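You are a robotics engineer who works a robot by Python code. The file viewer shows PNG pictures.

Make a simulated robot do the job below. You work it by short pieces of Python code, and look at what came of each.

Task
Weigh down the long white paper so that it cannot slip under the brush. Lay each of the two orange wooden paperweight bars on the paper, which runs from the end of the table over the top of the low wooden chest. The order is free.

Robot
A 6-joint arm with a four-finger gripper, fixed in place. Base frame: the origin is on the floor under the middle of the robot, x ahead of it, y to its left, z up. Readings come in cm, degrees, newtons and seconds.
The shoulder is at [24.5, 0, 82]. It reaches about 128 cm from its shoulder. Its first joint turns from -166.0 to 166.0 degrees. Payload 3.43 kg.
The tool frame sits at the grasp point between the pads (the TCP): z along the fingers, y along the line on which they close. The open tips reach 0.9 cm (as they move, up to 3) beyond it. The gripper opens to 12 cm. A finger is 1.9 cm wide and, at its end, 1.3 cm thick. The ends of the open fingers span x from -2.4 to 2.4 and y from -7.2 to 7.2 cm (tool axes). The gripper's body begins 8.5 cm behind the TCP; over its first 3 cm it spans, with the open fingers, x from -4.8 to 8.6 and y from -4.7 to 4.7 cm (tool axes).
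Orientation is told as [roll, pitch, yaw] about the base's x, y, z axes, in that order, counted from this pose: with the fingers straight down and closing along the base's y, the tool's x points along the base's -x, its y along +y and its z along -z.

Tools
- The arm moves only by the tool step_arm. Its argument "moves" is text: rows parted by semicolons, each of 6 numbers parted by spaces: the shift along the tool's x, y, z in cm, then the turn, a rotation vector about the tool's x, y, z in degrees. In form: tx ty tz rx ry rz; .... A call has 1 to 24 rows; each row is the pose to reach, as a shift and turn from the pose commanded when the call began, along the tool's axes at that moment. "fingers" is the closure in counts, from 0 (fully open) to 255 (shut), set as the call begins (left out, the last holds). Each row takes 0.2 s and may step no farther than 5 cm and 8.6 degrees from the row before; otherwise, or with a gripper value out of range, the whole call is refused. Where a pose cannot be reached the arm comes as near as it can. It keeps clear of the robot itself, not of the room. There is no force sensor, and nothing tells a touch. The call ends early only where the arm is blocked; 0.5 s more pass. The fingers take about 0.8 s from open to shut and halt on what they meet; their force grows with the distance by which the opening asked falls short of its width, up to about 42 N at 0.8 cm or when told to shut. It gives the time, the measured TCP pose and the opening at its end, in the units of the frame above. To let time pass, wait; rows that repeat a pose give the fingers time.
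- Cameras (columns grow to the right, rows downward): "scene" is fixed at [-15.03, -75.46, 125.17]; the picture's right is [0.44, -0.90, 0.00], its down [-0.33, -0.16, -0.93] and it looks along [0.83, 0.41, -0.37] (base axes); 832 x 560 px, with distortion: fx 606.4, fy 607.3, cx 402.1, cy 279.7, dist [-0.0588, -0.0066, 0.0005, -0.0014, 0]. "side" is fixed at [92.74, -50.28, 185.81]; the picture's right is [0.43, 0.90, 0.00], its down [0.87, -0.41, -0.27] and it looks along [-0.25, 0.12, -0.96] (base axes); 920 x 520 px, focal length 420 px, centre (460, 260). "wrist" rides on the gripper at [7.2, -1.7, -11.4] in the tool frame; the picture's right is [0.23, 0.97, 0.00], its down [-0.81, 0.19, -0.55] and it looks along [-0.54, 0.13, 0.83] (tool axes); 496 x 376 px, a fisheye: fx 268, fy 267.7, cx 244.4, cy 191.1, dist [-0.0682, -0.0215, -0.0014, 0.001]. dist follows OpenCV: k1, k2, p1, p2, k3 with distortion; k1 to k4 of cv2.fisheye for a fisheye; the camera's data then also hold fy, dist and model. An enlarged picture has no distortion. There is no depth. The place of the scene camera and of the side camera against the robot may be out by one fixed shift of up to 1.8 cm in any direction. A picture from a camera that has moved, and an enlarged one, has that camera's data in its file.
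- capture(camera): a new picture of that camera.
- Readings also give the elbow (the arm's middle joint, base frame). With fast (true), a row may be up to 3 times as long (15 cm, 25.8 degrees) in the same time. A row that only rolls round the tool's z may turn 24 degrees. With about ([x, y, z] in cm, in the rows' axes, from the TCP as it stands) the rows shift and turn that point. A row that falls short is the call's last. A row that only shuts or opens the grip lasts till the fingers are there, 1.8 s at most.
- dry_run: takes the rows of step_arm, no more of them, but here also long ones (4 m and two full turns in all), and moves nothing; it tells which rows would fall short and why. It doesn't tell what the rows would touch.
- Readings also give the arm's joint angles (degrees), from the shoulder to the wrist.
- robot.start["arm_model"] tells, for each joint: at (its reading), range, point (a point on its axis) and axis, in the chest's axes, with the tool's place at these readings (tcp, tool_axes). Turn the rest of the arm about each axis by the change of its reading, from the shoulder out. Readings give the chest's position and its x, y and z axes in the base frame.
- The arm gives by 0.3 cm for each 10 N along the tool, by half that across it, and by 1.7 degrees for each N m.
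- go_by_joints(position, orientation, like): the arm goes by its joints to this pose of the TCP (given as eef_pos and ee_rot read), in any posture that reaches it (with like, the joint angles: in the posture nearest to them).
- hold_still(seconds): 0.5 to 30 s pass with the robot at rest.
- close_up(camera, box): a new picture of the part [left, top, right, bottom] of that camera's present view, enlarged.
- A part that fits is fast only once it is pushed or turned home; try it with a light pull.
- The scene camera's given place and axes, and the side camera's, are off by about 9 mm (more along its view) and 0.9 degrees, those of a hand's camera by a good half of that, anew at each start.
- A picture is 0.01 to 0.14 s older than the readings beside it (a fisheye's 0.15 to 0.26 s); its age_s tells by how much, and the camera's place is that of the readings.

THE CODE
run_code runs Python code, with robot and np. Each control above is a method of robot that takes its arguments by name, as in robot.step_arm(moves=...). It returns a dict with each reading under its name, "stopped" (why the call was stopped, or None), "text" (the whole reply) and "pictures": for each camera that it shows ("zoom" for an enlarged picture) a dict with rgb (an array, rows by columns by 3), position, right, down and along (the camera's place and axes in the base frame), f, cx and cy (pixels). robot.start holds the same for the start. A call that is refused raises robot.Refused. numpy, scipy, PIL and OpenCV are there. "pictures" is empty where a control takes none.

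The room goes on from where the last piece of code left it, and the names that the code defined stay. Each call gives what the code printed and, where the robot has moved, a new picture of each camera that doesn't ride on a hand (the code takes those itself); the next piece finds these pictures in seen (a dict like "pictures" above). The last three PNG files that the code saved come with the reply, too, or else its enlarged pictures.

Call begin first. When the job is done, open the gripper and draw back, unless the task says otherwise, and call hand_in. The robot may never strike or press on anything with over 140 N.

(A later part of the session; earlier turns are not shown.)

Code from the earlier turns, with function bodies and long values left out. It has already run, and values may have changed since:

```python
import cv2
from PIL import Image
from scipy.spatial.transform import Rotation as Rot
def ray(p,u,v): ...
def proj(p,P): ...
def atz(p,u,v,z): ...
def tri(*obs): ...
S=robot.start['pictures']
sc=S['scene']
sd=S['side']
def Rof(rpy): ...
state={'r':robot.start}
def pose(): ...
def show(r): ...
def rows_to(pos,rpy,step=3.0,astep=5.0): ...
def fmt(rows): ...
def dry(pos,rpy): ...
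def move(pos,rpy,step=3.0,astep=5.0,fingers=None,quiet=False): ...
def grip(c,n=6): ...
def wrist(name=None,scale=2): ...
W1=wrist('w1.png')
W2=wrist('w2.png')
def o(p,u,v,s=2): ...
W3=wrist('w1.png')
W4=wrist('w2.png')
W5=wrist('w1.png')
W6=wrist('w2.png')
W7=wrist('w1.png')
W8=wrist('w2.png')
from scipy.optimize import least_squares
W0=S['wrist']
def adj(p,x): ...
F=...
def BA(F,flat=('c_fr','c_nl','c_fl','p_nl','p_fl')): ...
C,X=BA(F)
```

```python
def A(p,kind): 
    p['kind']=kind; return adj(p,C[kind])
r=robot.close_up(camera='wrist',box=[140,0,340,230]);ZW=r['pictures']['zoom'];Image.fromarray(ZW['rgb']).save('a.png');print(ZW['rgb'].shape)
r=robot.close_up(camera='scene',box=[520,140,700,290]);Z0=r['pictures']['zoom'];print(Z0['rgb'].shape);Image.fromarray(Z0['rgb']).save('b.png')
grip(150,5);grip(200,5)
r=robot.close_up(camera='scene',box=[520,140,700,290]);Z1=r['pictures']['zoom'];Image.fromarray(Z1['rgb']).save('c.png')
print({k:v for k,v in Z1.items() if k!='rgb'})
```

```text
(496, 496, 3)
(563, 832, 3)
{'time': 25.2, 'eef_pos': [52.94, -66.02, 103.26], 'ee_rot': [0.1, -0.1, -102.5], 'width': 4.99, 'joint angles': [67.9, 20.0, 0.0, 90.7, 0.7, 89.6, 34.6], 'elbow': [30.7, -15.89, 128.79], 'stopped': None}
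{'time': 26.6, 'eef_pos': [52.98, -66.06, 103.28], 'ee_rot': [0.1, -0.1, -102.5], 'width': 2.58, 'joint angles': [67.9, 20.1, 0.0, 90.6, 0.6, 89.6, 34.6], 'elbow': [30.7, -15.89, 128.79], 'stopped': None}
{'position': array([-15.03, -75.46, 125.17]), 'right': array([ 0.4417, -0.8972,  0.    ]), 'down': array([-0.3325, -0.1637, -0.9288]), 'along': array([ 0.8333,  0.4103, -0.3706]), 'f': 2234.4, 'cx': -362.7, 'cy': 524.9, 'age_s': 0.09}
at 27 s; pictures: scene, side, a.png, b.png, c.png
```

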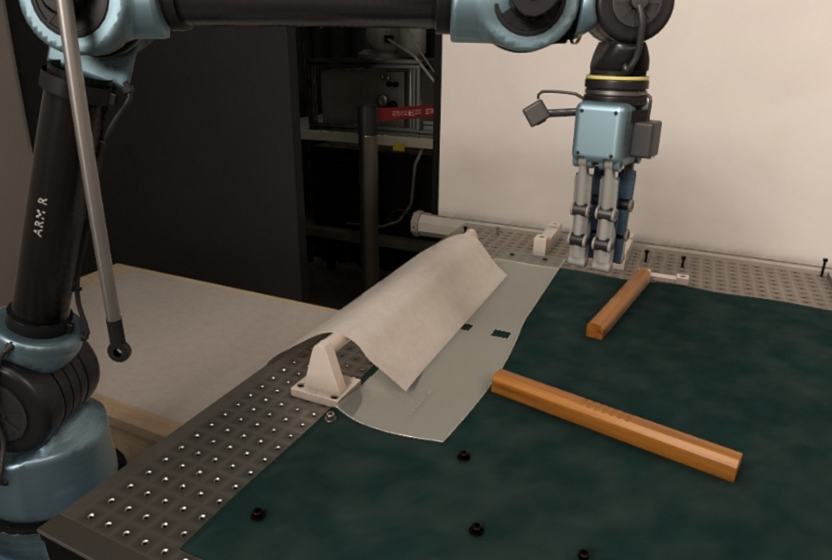

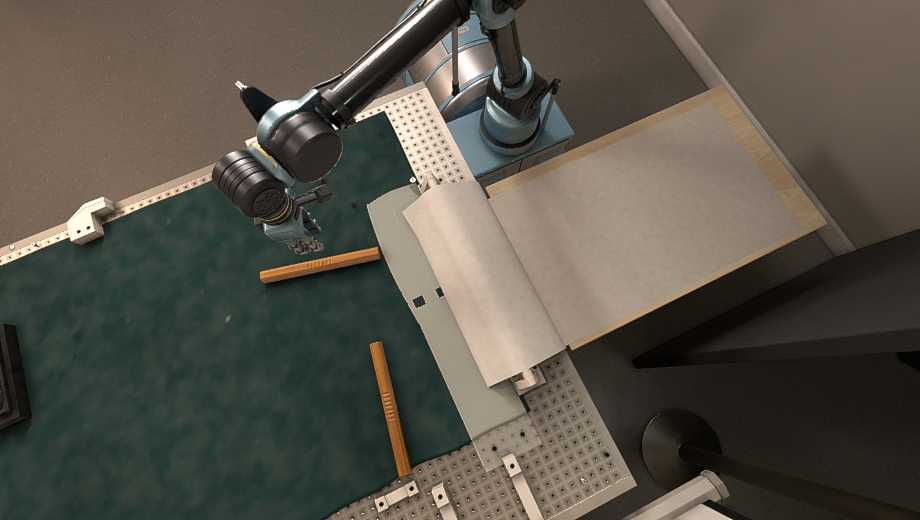

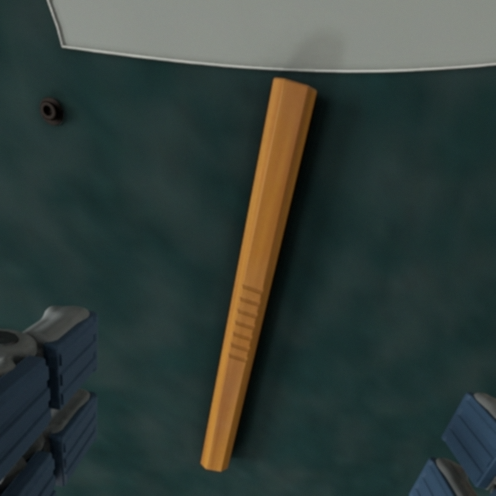

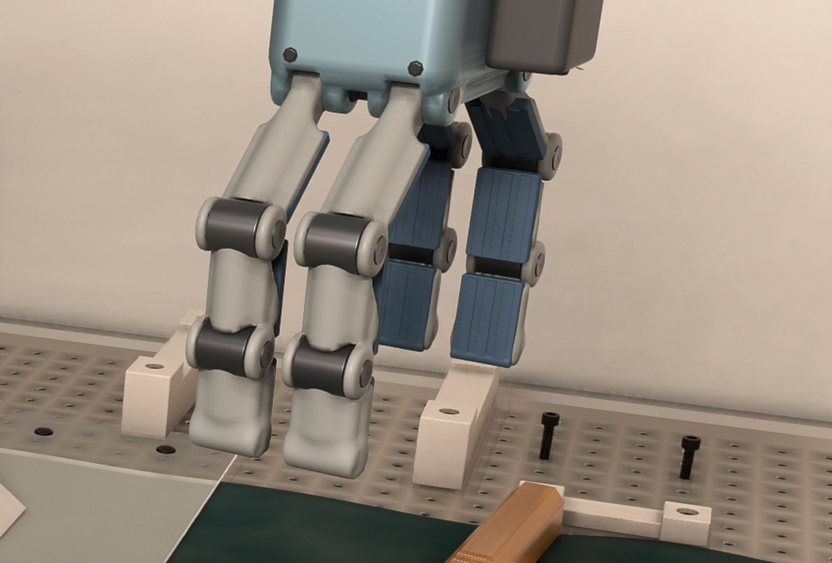

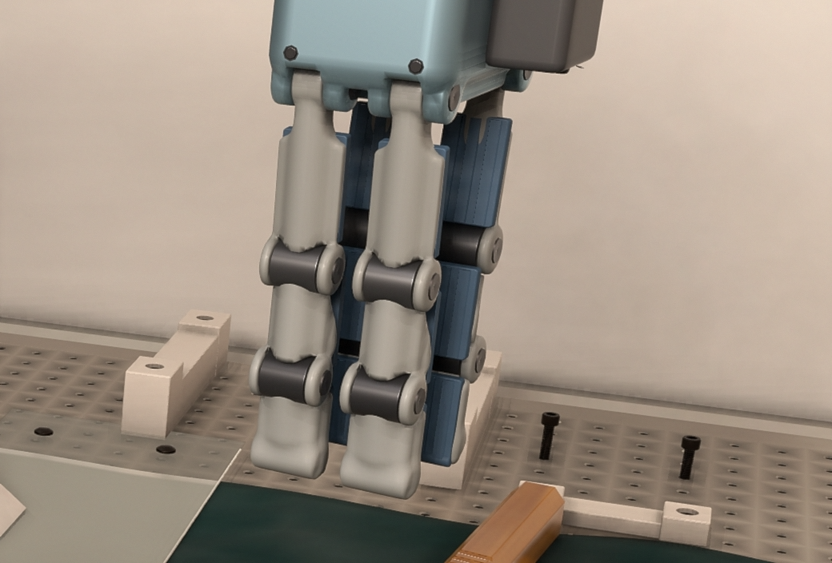

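```python
p,R=pose()
z0=A(Z0,'sc');z1=A(Z1,'sc');zw=A(ZW,'w')
def toolhit(cam,u,v,y):
    oo,d=ray(cam,u,v);ol=R.T@(oo-p);dl=R.T@d;return (ol+dl*(y-ol[1])/dl[1]).round(2)
print(toolhit(z0,512,367,6),toolhit(z0,451,357,6),toolhit(z1,449,466,1.29))
r=robot.close_up(camera='scene',box=[480,355,760,495]);Z2=A(r['pictures']['zoom'],'sc');Image.fromarray(Z2['rgb']).save('a.png')
for z in(82,82.5): print([atz(zw,u,v,z).round(2) for u,v in[(273,78),(317,90),(201,465),(228,469),(245,323)]])
grip(100,5)
```

```text
[-2.64  6.    0.58] [-0.72  6.    0.61] [-2.6   1.29  2.55]
[array([ 53.81, -54.8 ,  82.  ]), array([ 56.53, -55.36,  82.  ]), array([ 47.1 , -84.83,  82.  ]), array([ 49.81, -85.32,  82.  ]), array([ 51.82, -70.09,  82.  ])]
[array([ 53.8 , -54.86,  82.5 ]), array([ 56.48, -55.41,  82.5 ]), array([ 47.19, -84.43,  82.5 ]), array([ 49.87, -84.92,  82.5 ]), array([ 51.85, -69.91,  82.5 ])]
{'time': 28.2, 'eef_pos': [52.96, -66.02, 103.25], 'ee_rot': [0.0, -0.2, -102.5], 'width': 7.26, 'joint angles': [67.9, 20.0, 0.0, 90.7, 0.5, 89.7, 34.6], 'elbow': [30.7, -15.89, 128.79], 'stopped': None}
at 28 s; pictures: scene, side, a.png
```

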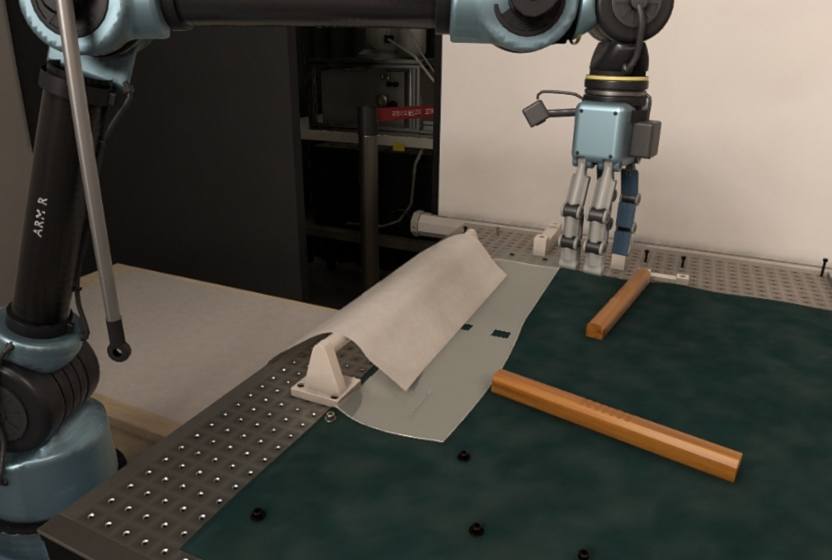

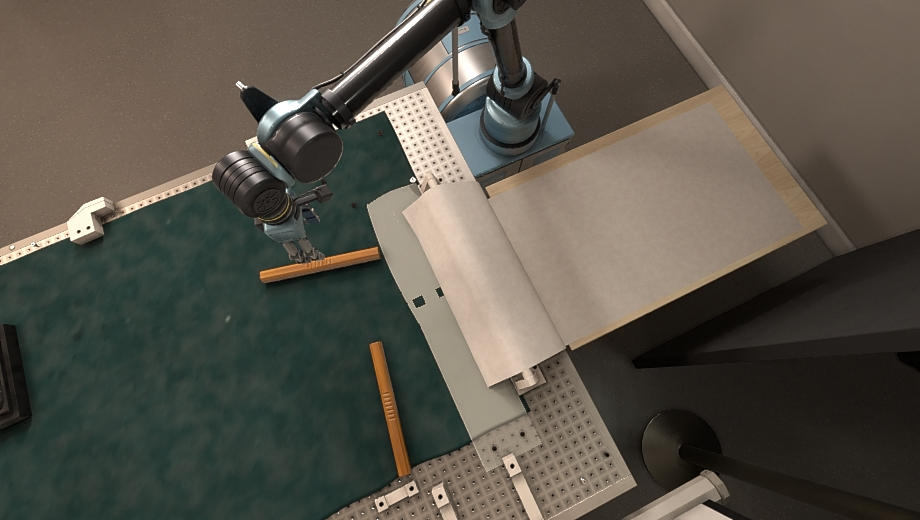

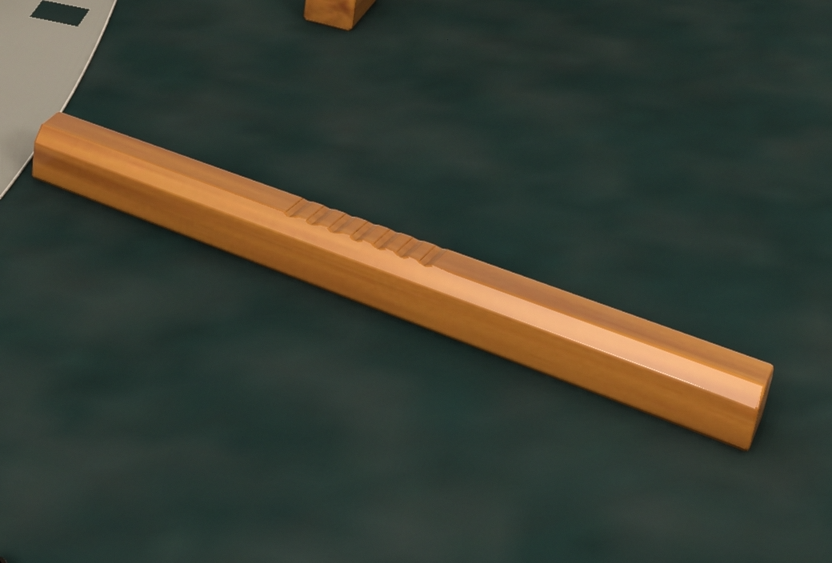

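```python
def planehit(cam,u,v,P0,n):
    oo,d=ray(cam,u,v);return (oo+d*((np.array(P0)-oo)@n)/(d@n)).round(2)
n=np.array([.976,-.218,0])
print([planehit(Z2,u,v,[53.81,-54.8,82],n) for u,v in[(33,177),(748,450),(35,143),(760,407)]], planehit(Z2,773,366,[55.9,-55.2,82],n))
move([51.8,-70.05,88],[0,0,-102.6],step=2.5);W9=wrist('w1.png')
r=robot.close_up(camera='scene',box=[480,300,760,495]);Image.fromarray(r['pictures']['zoom']['rgb']).save('a.png')
```

```text
[array([ 53.82, -54.75,  80.34]), array([ 47.23, -84.27,  80.39]), array([ 53.82, -54.75,  82.17]), array([ 47.22, -84.31,  82.34])] [ 49.31 -84.72  82.83]
{'time': 30.2, 'eef_pos': [52.0, -70.09, 87.95], 'ee_rot': [0.0, -0.1, -102.5], 'width': 7.26, 'joint angles': [69.6, 27.0, 0.0, 107.7, 0.5, 89.7, 32.9], 'elbow': [32.2, -21.07, 126.23], 'stopped': None}
at 30 s; pictures: scene, side, w1.png, a.png
```

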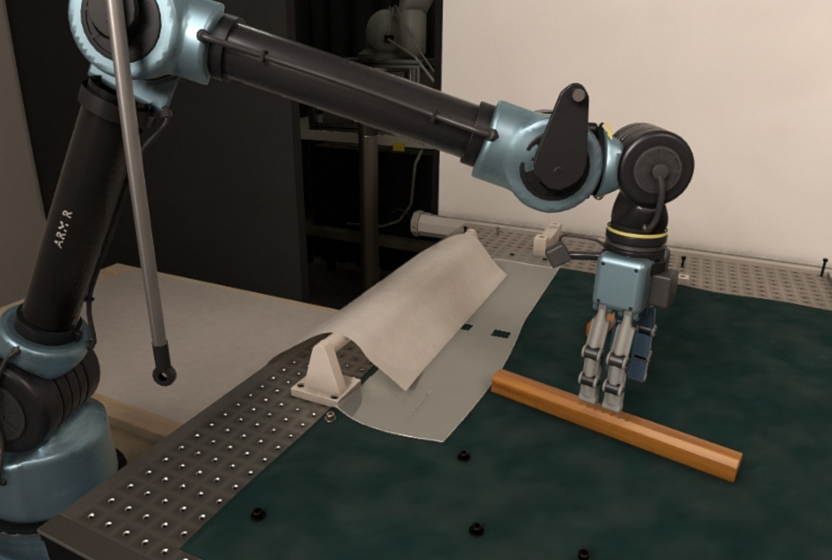

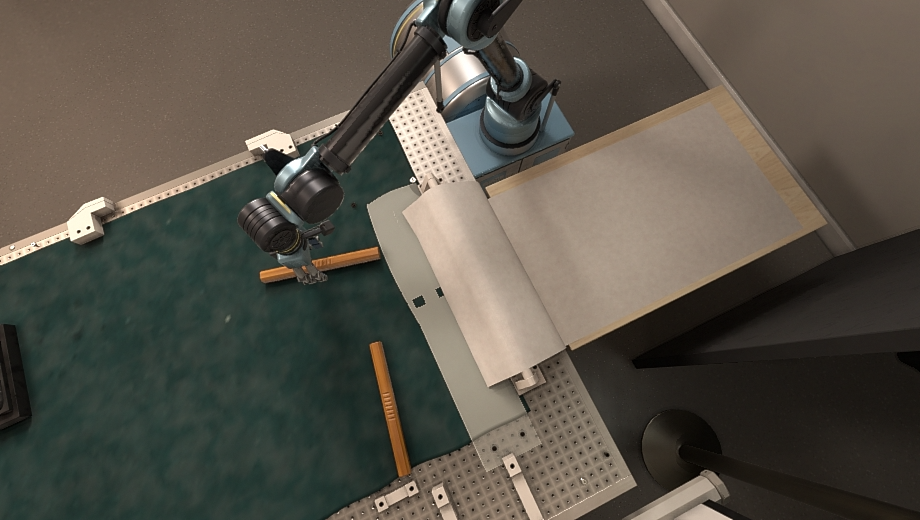

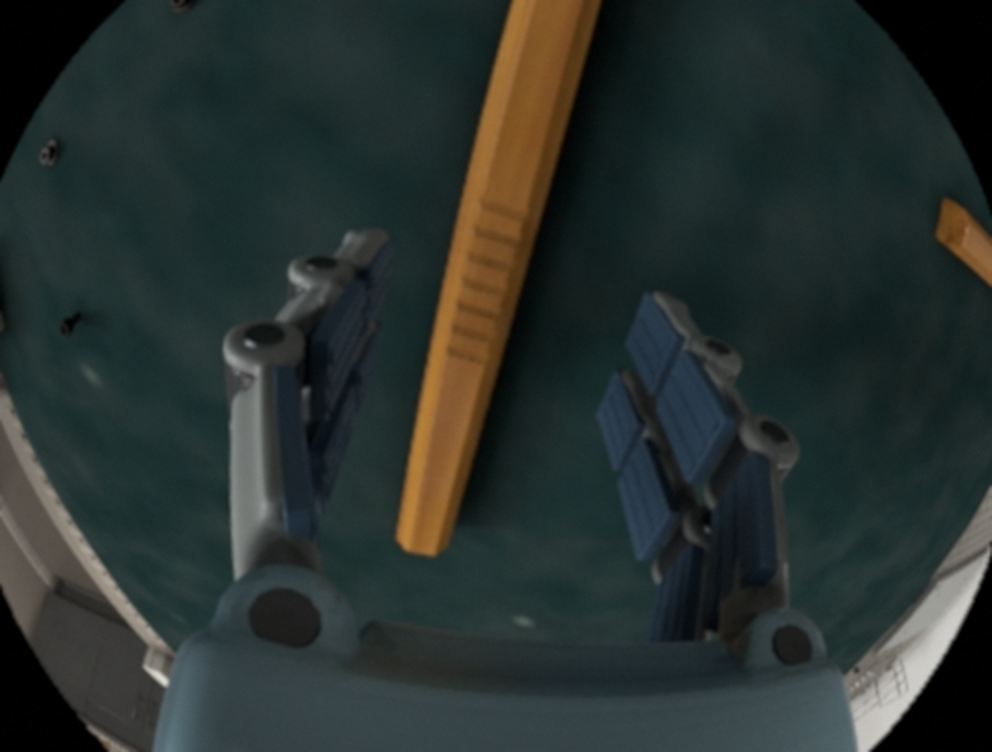

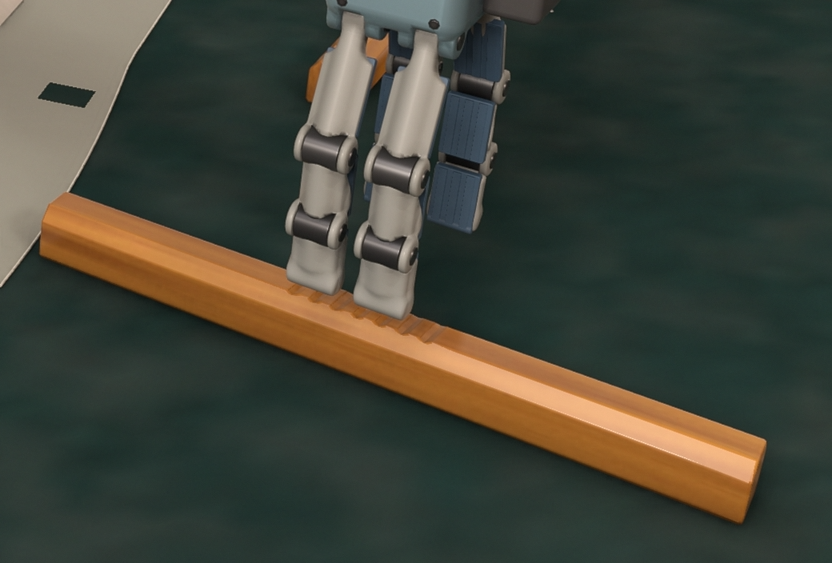

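```python
w9=A(W9,'w');print(atz(*o(w9,485,285),82.6),tri(o(w9,485,285),(zw,245,323)))
move([51.75,-70.05,83.5],[0,0,-102.6],step=1.2)
grip(170,4);grip(255,6)
W10=wrist('w1.png')
r=robot.close_up(camera='scene',box=[480,300,760,495]);Image.fromarray(r['pictures']['zoom']['rgb']).save('a.png')
```

```text
[ 52.15155374 -69.98372159  82.6       ] (array([ 52.08, -68.97,  85.07]), [0.12, 0.12])
{'time': 31.5, 'eef_pos': [51.53, -69.96, 83.63], 'ee_rot': [0.2, 0.2, -102.5], 'width': 7.26, 'joint angles': [70.0, 28.5, 0.0, 113.0, 1.0, 89.7, 32.6], 'elbow': [32.69, -22.19, 126.0], 'stopped': None}
{'time': 32.9, 'eef_pos': [51.5, -69.91, 83.68], 'ee_rot': [0.2, 0.1, -102.9], 'width': 3.98, 'joint angles': [70.0, 28.5, 0.0, 112.9, 0.9, 89.7, 33.1], 'elbow': [32.65, -22.23, 125.65], 'stopped': None}
{'time': 34.5, 'eef_pos': [51.58, -70.01, 83.65], 'ee_rot': [0.1, 0.0, -102.9], 'width': 2.72, 'joint angles': [69.9, 28.5, 0.0, 112.9, 0.8, 89.7, 33.1], 'elbow': [32.81, -22.06, 126.1], 'stopped': None}
at 35 s; pictures: scene, side, w1.png, a.png
```

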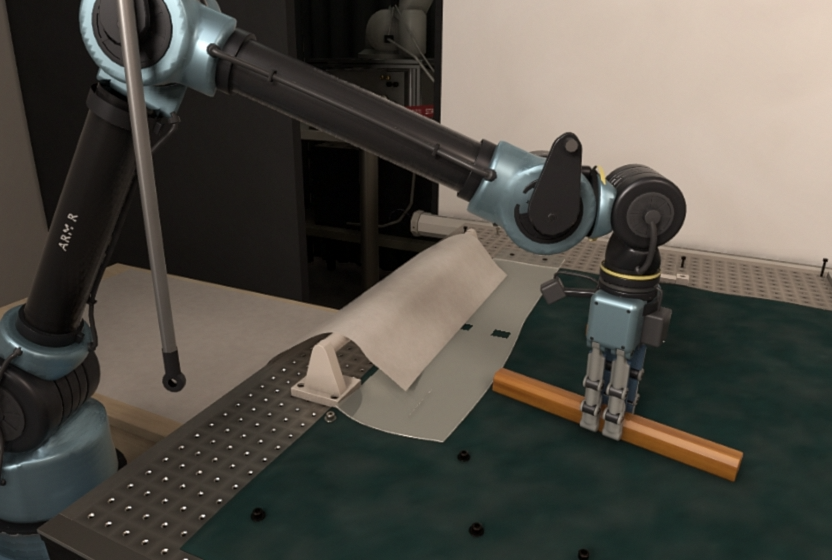

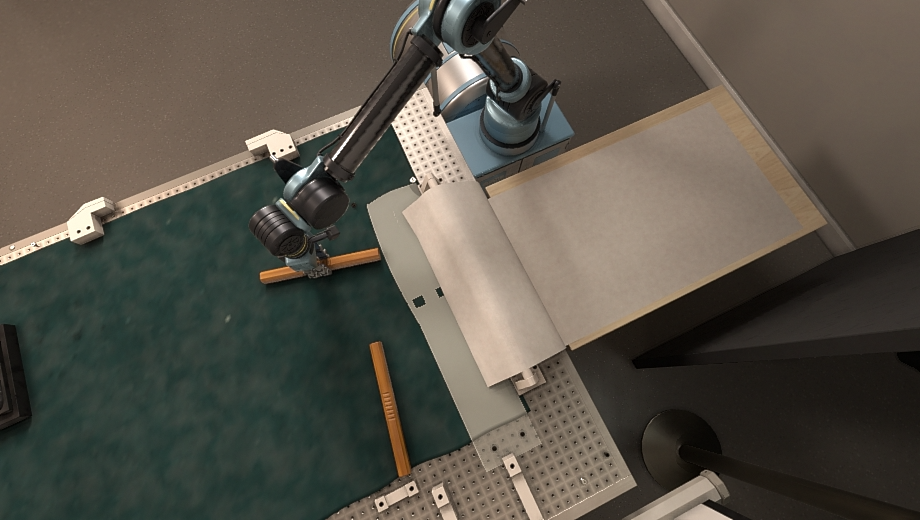

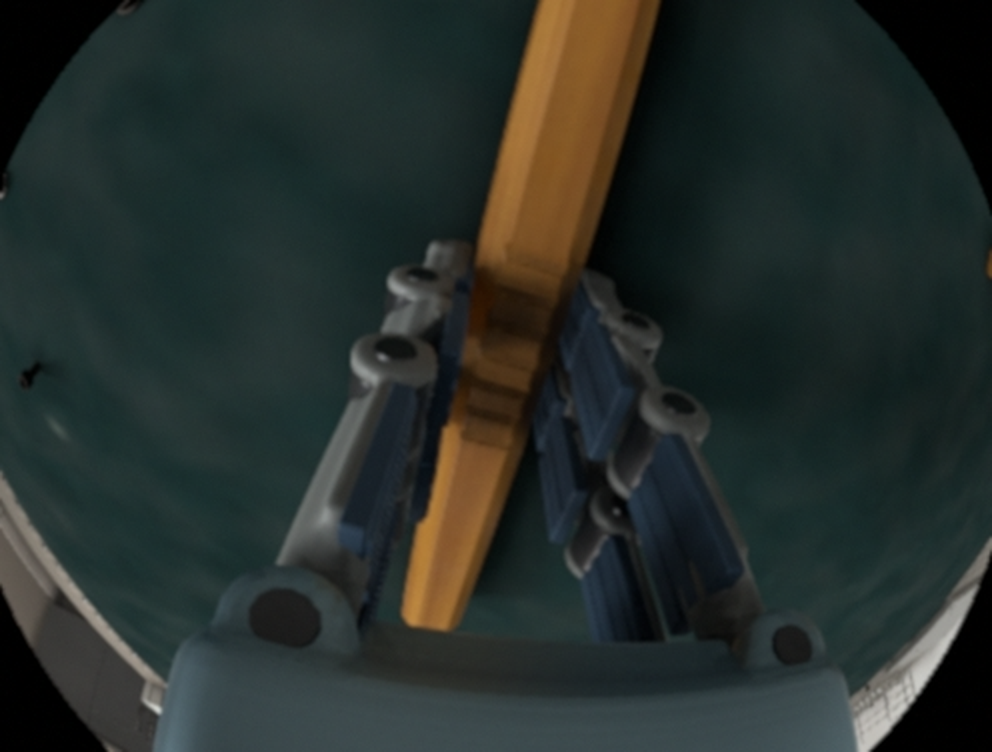

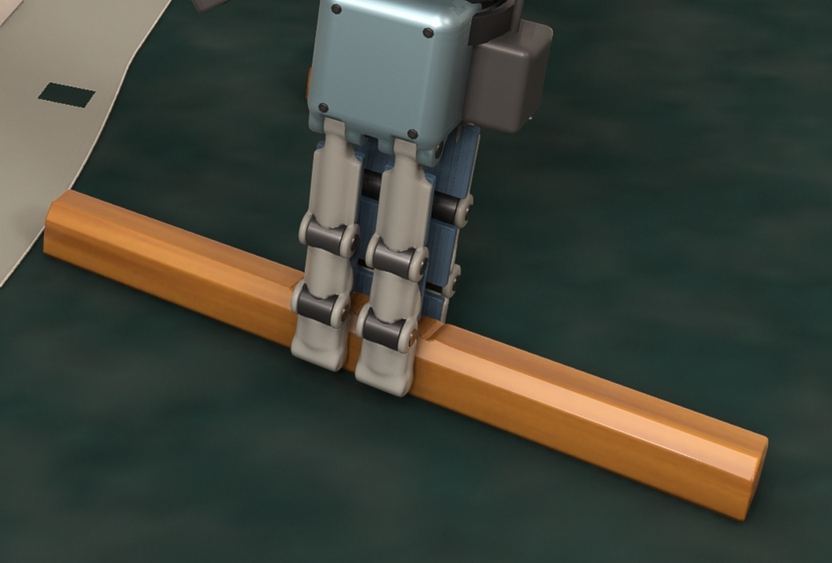

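```python
GA=pose()
move([51.6,-70.0,87],[0,0,-102.9],step=1.2)
move([51.6,-70.0,104],[0,0,-102.9],step=2.5)
W11=wrist('w1.png')
```

```text
{'time': 35.7, 'eef_pos': [51.71, -69.94, 86.93], 'ee_rot': [0.1, 0.1, -102.9], 'width': 2.72, 'joint angles': [69.9, 27.2, 0.0, 109.1, 0.8, 89.7, 33.1], 'elbow': [32.3, -21.01, 126.11], 'stopped': None}
{'time': 38.2, 'eef_pos': [51.46, -70.14, 103.85], 'ee_rot': [0.1, 0.0, -102.9], 'width': 0.0, 'joint angles': [70.2, 24.2, 0.0, 88.1, 0.8, 89.7, 32.8], 'elbow': [31.31, -19.31, 127.48], 'stopped': None}
at 38 s; pictures: scene, side, w1.png
```

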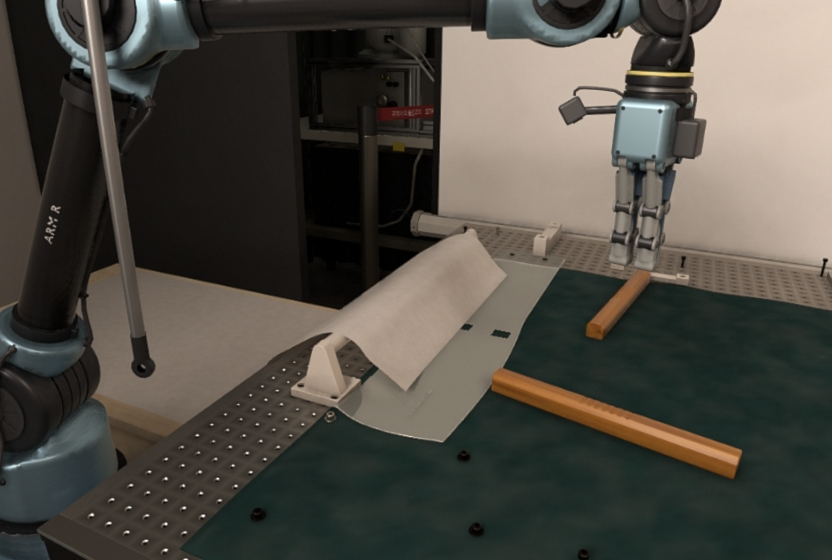

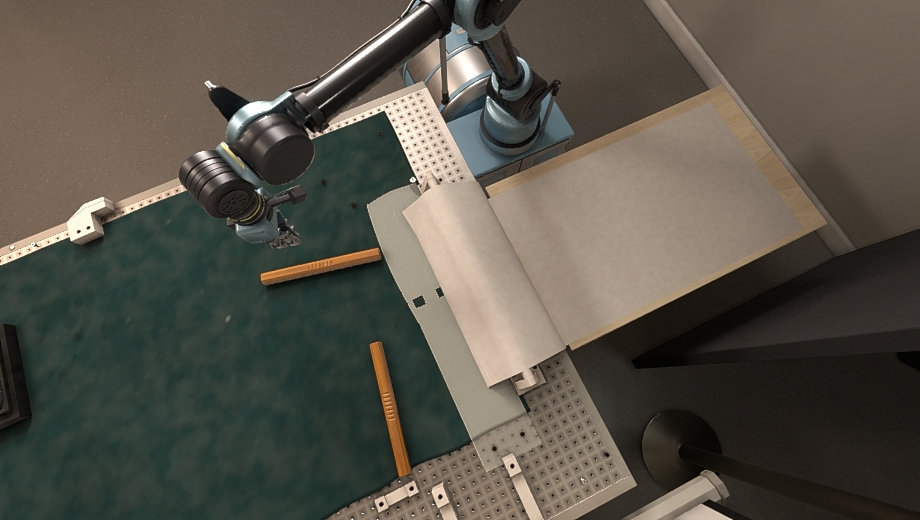

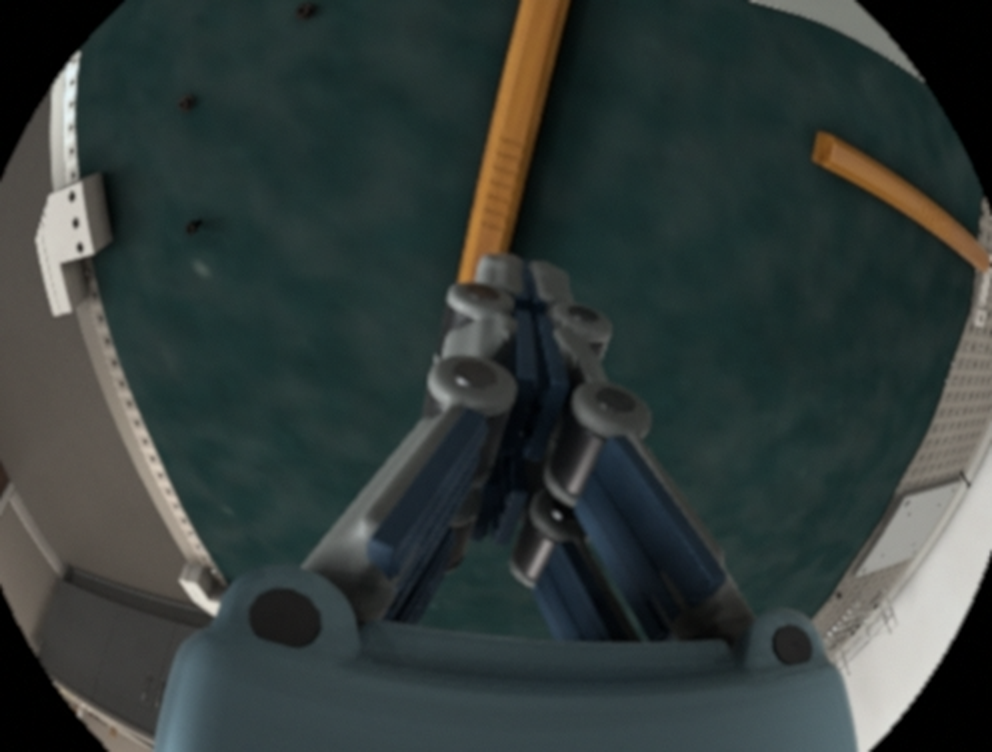

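```python
grip(100,5)
r=robot.close_up(camera='scene',box=[680,420,780,495]);Image.fromarray(r['pictures']['zoom']['rgb']).save('a.png');Za=A(r['pictures']['zoom'],'sc')
r=robot.close_up(camera='scene',box=[560,280,660,350]);Image.fromarray(r['pictures']['zoom']['rgb']).save('b.png');Zb=A(r['pictures']['zoom'],'sc')
r=robot.close_up(camera='side',box=[250,225,400,310]);Image.fromarray(r['pictures']['zoom']['rgb']).save('c.png');Zc=A(r['pictures']['zoom'],'sd')
```

```text
{'time': 40.0, 'eef_pos': [51.5, -70.15, 103.85], 'ee_rot': [0.0, 0.0, -103.2], 'width': 7.24, 'joint angles': [70.2, 24.3, 0.0, 88.1, 0.7, 89.7, 32.9], 'elbow': [31.92, -19.48, 127.36], 'stopped': None}
at 40 s; pictures: scene, side, a.png, b.png, c.png
```

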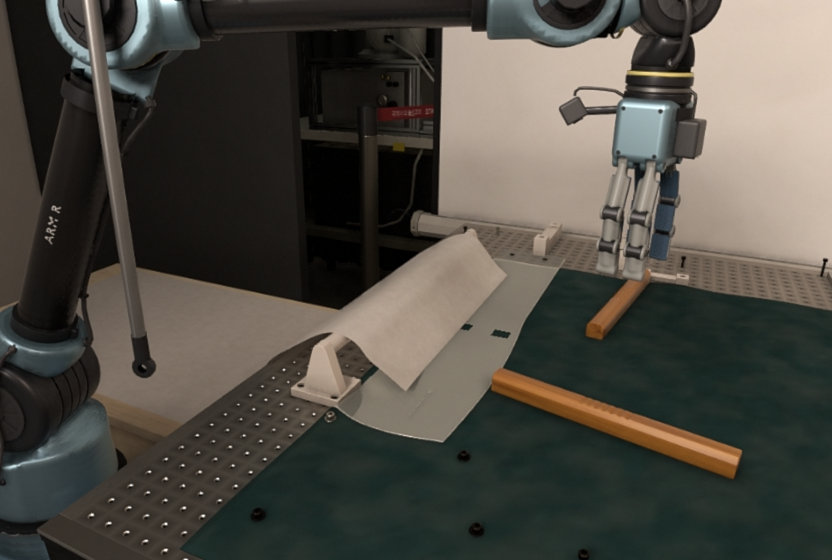

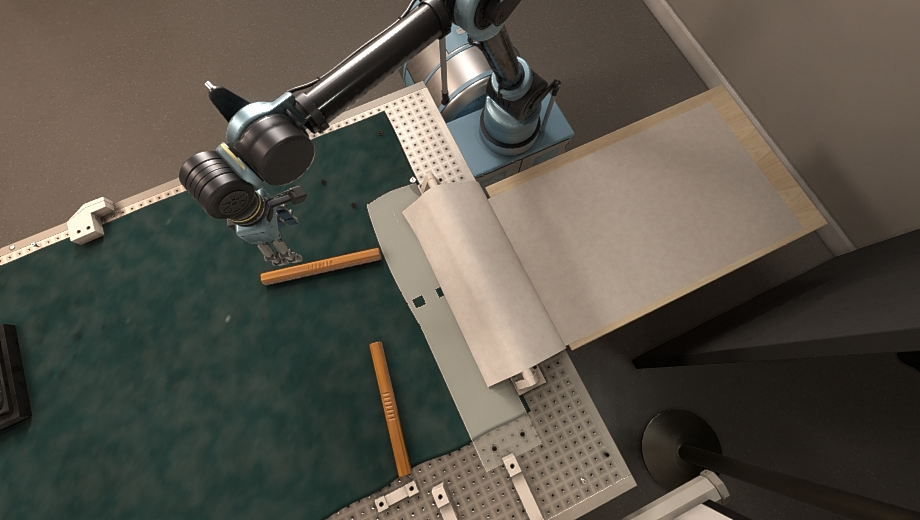

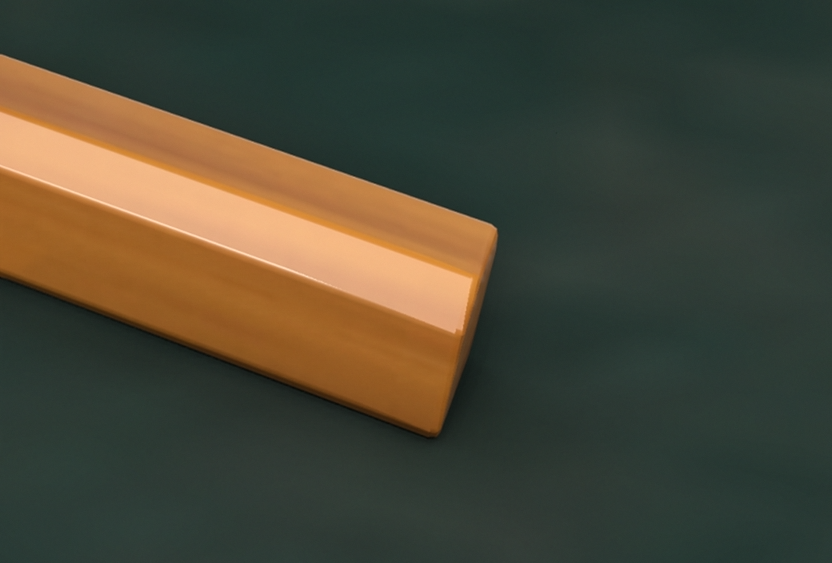

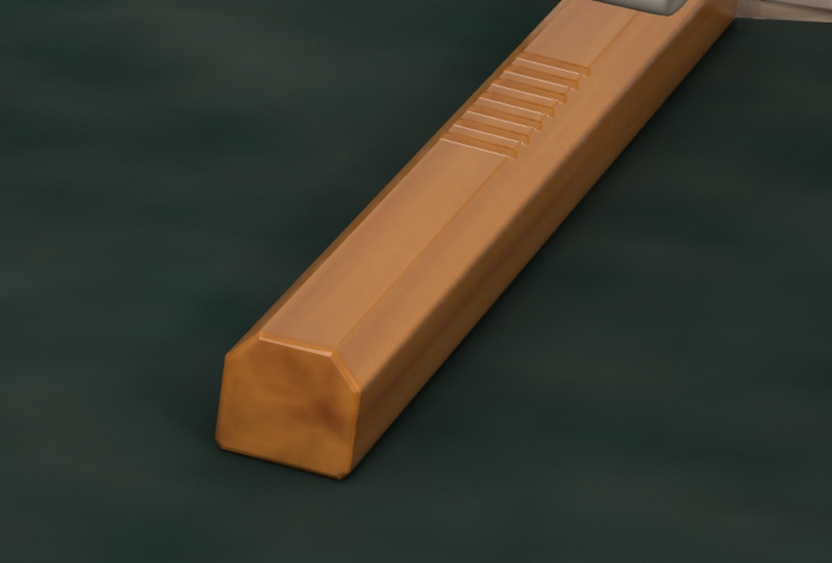

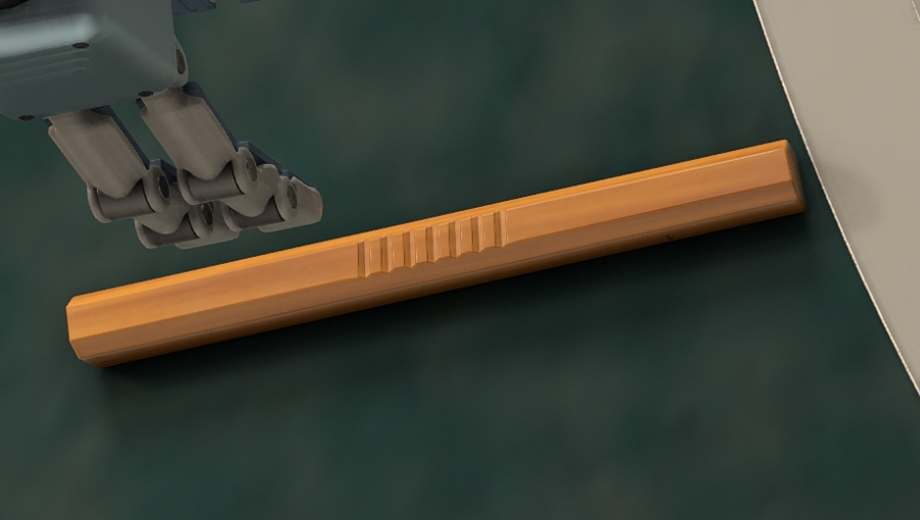

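```python
print(atz(Zc,70,322,82.7),atz(Zc,790,165,82.7),atz(Zc,433,244,82.7))
move([52.7,-66,100],[0,0,-102],step=2.5)
r=robot.close_up(camera='wrist',box=[140,0,360,250]);ZW2=A(r['pictures']['zoom'],'w');Image.fromarray(ZW2['rgb']).save('a.png')
def barfit(cam,z=82.1,roi=None):
    rgb=cam['rgb'];hsv=cv2.cvtColor(rgb,cv2.COLOR_RGB2HSV)
    m=((hsv[...,0]>6)&(hsv[...,0]<25)&(hsv[...,1]>120)&(hsv[...,2]>60)).astype(np.uint8)
    nn,lab,st,_=cv2.connectedComponentsWithStats(m);k=1+np.argmax(st[1:,4])
    cs,_=cv2.findContours((lab==k).astype(np.uint8),cv2.RETR_EXTERNAL,cv2.CHAIN_APPROX_NONE)
    P=np.array([atz(cam,u,v,z)[:2] for u,v in cs[0][:,0]],np.float32)
    return cv2.minAreaRect(P)
print(barfit(ZW2))
```

```text
[ 48.93958774 -84.52786704  82.7       ] [ 55.23528354 -55.07708224  82.7       ] [ 52.13330353 -69.82520213  82.7       ]
{'time': 41.2, 'eef_pos': [52.72, -65.94, 100.22], 'ee_rot': [-0.4, 0.0, -101.5], 'width': 7.24, 'joint angles': [67.9, 20.2, 0.0, 94.8, 0.3, 90.0, 33.6], 'elbow': [31.16, -15.91, 128.85], 'stopped': None}
((52.50710678100586, -69.44215393066406), (30.736778259277344, 2.851250648498535), 78.2850112915039)
at 41 s; pictures: scene, side, a.png
```

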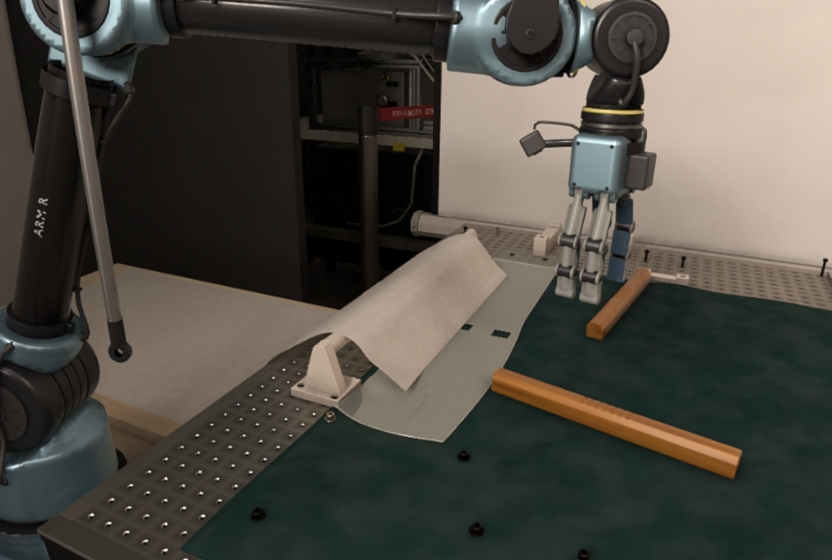

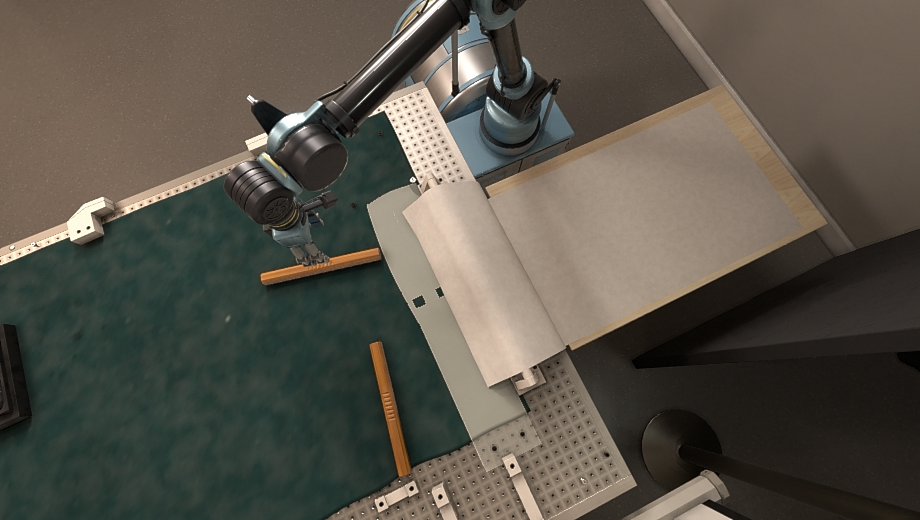

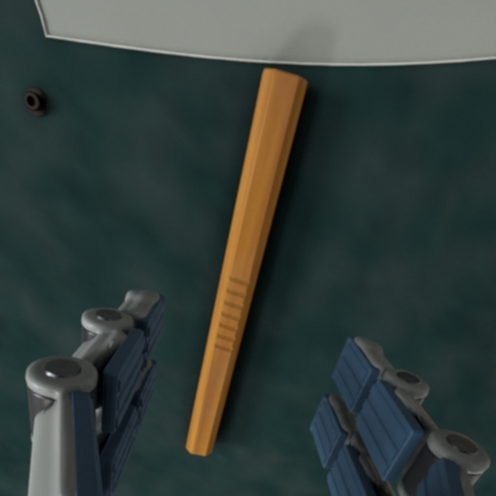

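```python
est={'p':None,'R':None}
def meas(r): return np.array(r['eef_pos'],float),Rof(r['ee_rot'])
est['p'],est['R']=meas(state['r'])
def pose(): return est['p'].copy(),est['R'].copy()
def upd(r,d=np.zeros(3),w=np.zeros(3),g=0.3):
    state['r']=r;pm,Rm=meas(r)
    if r['stopped']: est['p'],est['R']=pm,Rm;return
    pp=est['p']+est['R']@d;Rp=est['R']@Rot.from_rotvec(w,degrees=True).as_matrix()
    est['err']=(pm-pp).round(2)
    est['p']=pp+g*(pm-pp);est['R']=Rp@Rot.from_rotvec(g*Rot.from_matrix(Rp.T@Rm).as_rotvec()).as_matrix()
def show(r): print({k:r[k] for k in('time','eef_pos','ee_rot','width','elbow','stopped') if k in r},est.get('err'))
def move(pos,rpy,step=3.0,astep=5.0,fingers=None,quiet=False,g=0.3):
    for _ in range(8):
        d,w,n=rows_to(pos,rpy,step,astep)
        full=n<=18;frac=1.0 if full else 18/n;m=min(n,18)
        if m<2: inc=np.array([1.])
        elif m<4: inc=np.array([.5]+[1.]*(m-1)+[.5])
        else: inc=np.array([.25,.5,.75]+[1.]*(m-3)+[.75,.5,.25])
        s=np.cumsum(inc)/inc.sum()*frac
        kw={} if fingers is None else {'fingers':fingers}
        r=robot.step_arm(moves=fmt([np.r_[d,w]*t for t in s]),**kw);upd(r,d*frac,w*frac,g)
        if r['stopped']: print('STOP',r['text']);break
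        if full:break
    if not quiet: show(r)
    return r
def grip(c,n=6,g=0.3):
    r=robot.step_arm(moves=fmt([np.zeros(6)]*n),fingers=c);upd(r,g=g);show(r);return r
def zoom(cam,box,name=None):
    p=robot.close_up(camera=cam,box=box)['pictures']['zoom']
    if name: Image.fromarray(p['rgb']).save(name)
    return A(p,{'scene':'sc','side':'sd','wrist':'w'}[cam])
move([52.2,-69.75,87],[0,0,-102],step=2.5)
move([52.2,-69.75,83.2],[0,0,-102],step=1.0)
grip(175,4)
Zd=zoom('scene',[550,375,660,460],'a.png')
```

```text
{'time': 43.5, 'eef_pos': [52.31, -69.8, 86.81], 'ee_rot': [-0.1, 0.0, -102.0], 'width': 7.24, 'elbow': [32.42, -21.2, 126.1], 'stopped': None} [ 0.11 -0.05 -0.19]
{'time': 45.3, 'eef_pos': [52.36, -69.69, 83.23], 'ee_rot': [0.3, 0.3, -102.2], 'width': 7.24, 'elbow': [33.15, -22.23, 125.58], 'stopped': None} [0.16 0.06 0.03]
{'time': 46.6, 'eef_pos': [52.38, -69.76, 83.1], 'ee_rot': [0.1, 0.1, -102.0], 'width': 3.76, 'elbow': [33.24, -22.47, 125.6], 'stopped': None} [ 0.13 -0.03 -0.11]
at 47 s; pictures: scene, side, a.png
```

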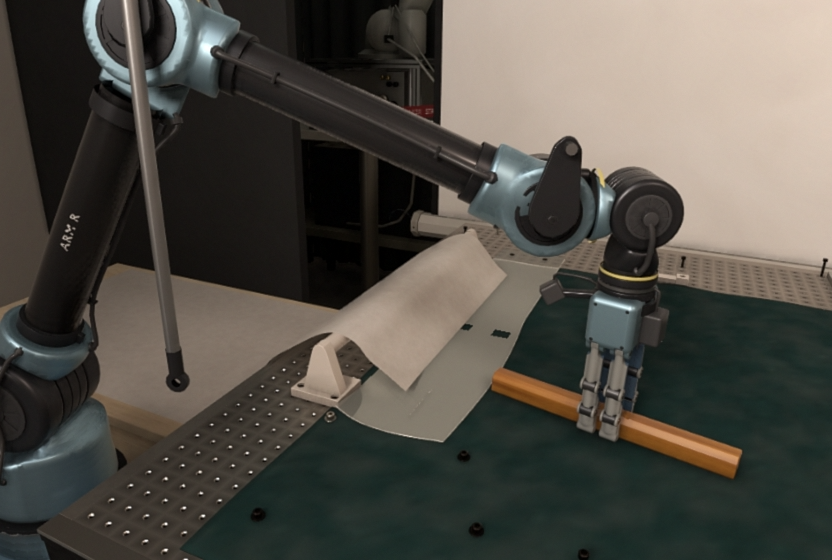

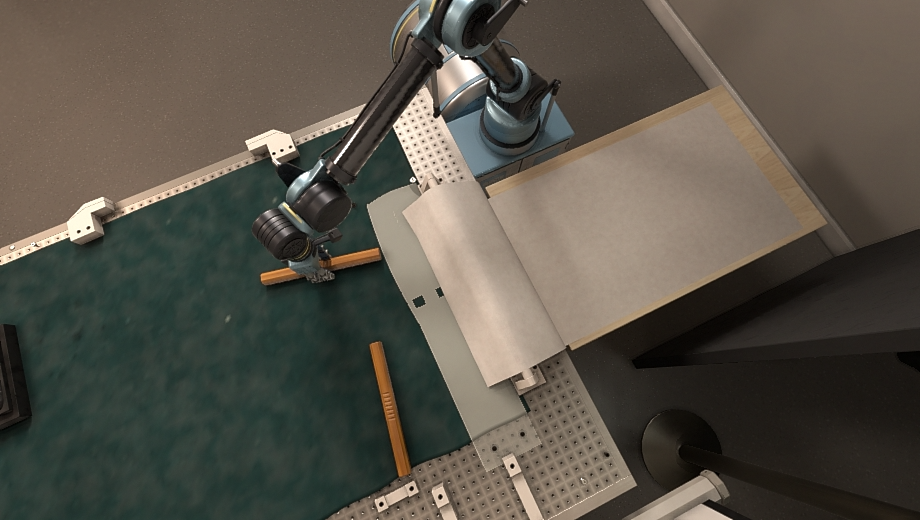

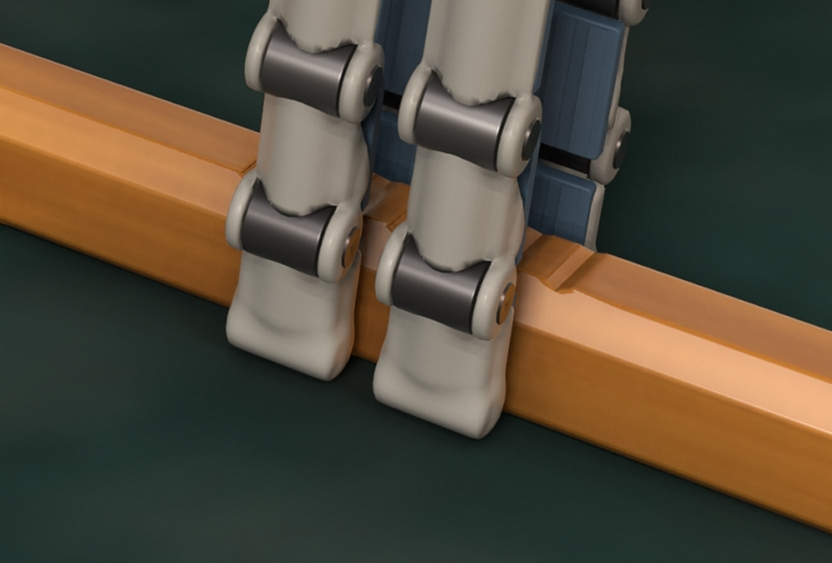

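```python
grip(255,7);GA=pose()
box=[550,365,660,450]
Ze=zoom('scene',box,'a.png')
move(GA[0]+[0,0,1.2],[0,0,-102],step=0.4)
Zf=zoom('scene',box,'b.png')
r=robot.hold_still(seconds=6);upd(r);show(r)
Zg=zoom('scene',box,'c.png')
```

```text
{'time': 48.6, 'eef_pos': [52.36, -69.8, 83.1], 'ee_rot': [0.1, -0.1, -102.2], 'width': 2.65, 'elbow': [32.79, -22.58, 125.73], 'stopped': None} [ 0.07 -0.06 -0.08]
{'time': 50.4, 'eef_pos': [52.09, -69.73, 84.21], 'ee_rot': [0.1, -0.1, -102.2], 'width': 2.65, 'elbow': [32.98, -22.43, 125.91], 'stopped': None} [-0.22  0.03 -0.14]
{'time': 56.4, 'eef_pos': [52.1, -69.74, 84.19], 'ee_rot': [0.1, -0.1, -102.2], 'width': 2.65, 'elbow': [32.98, -22.43, 125.91], 'stopped': None} [-0.14  0.01 -0.12]
at 56 s; pictures: scene, side, a.png, b.png, c.png
```

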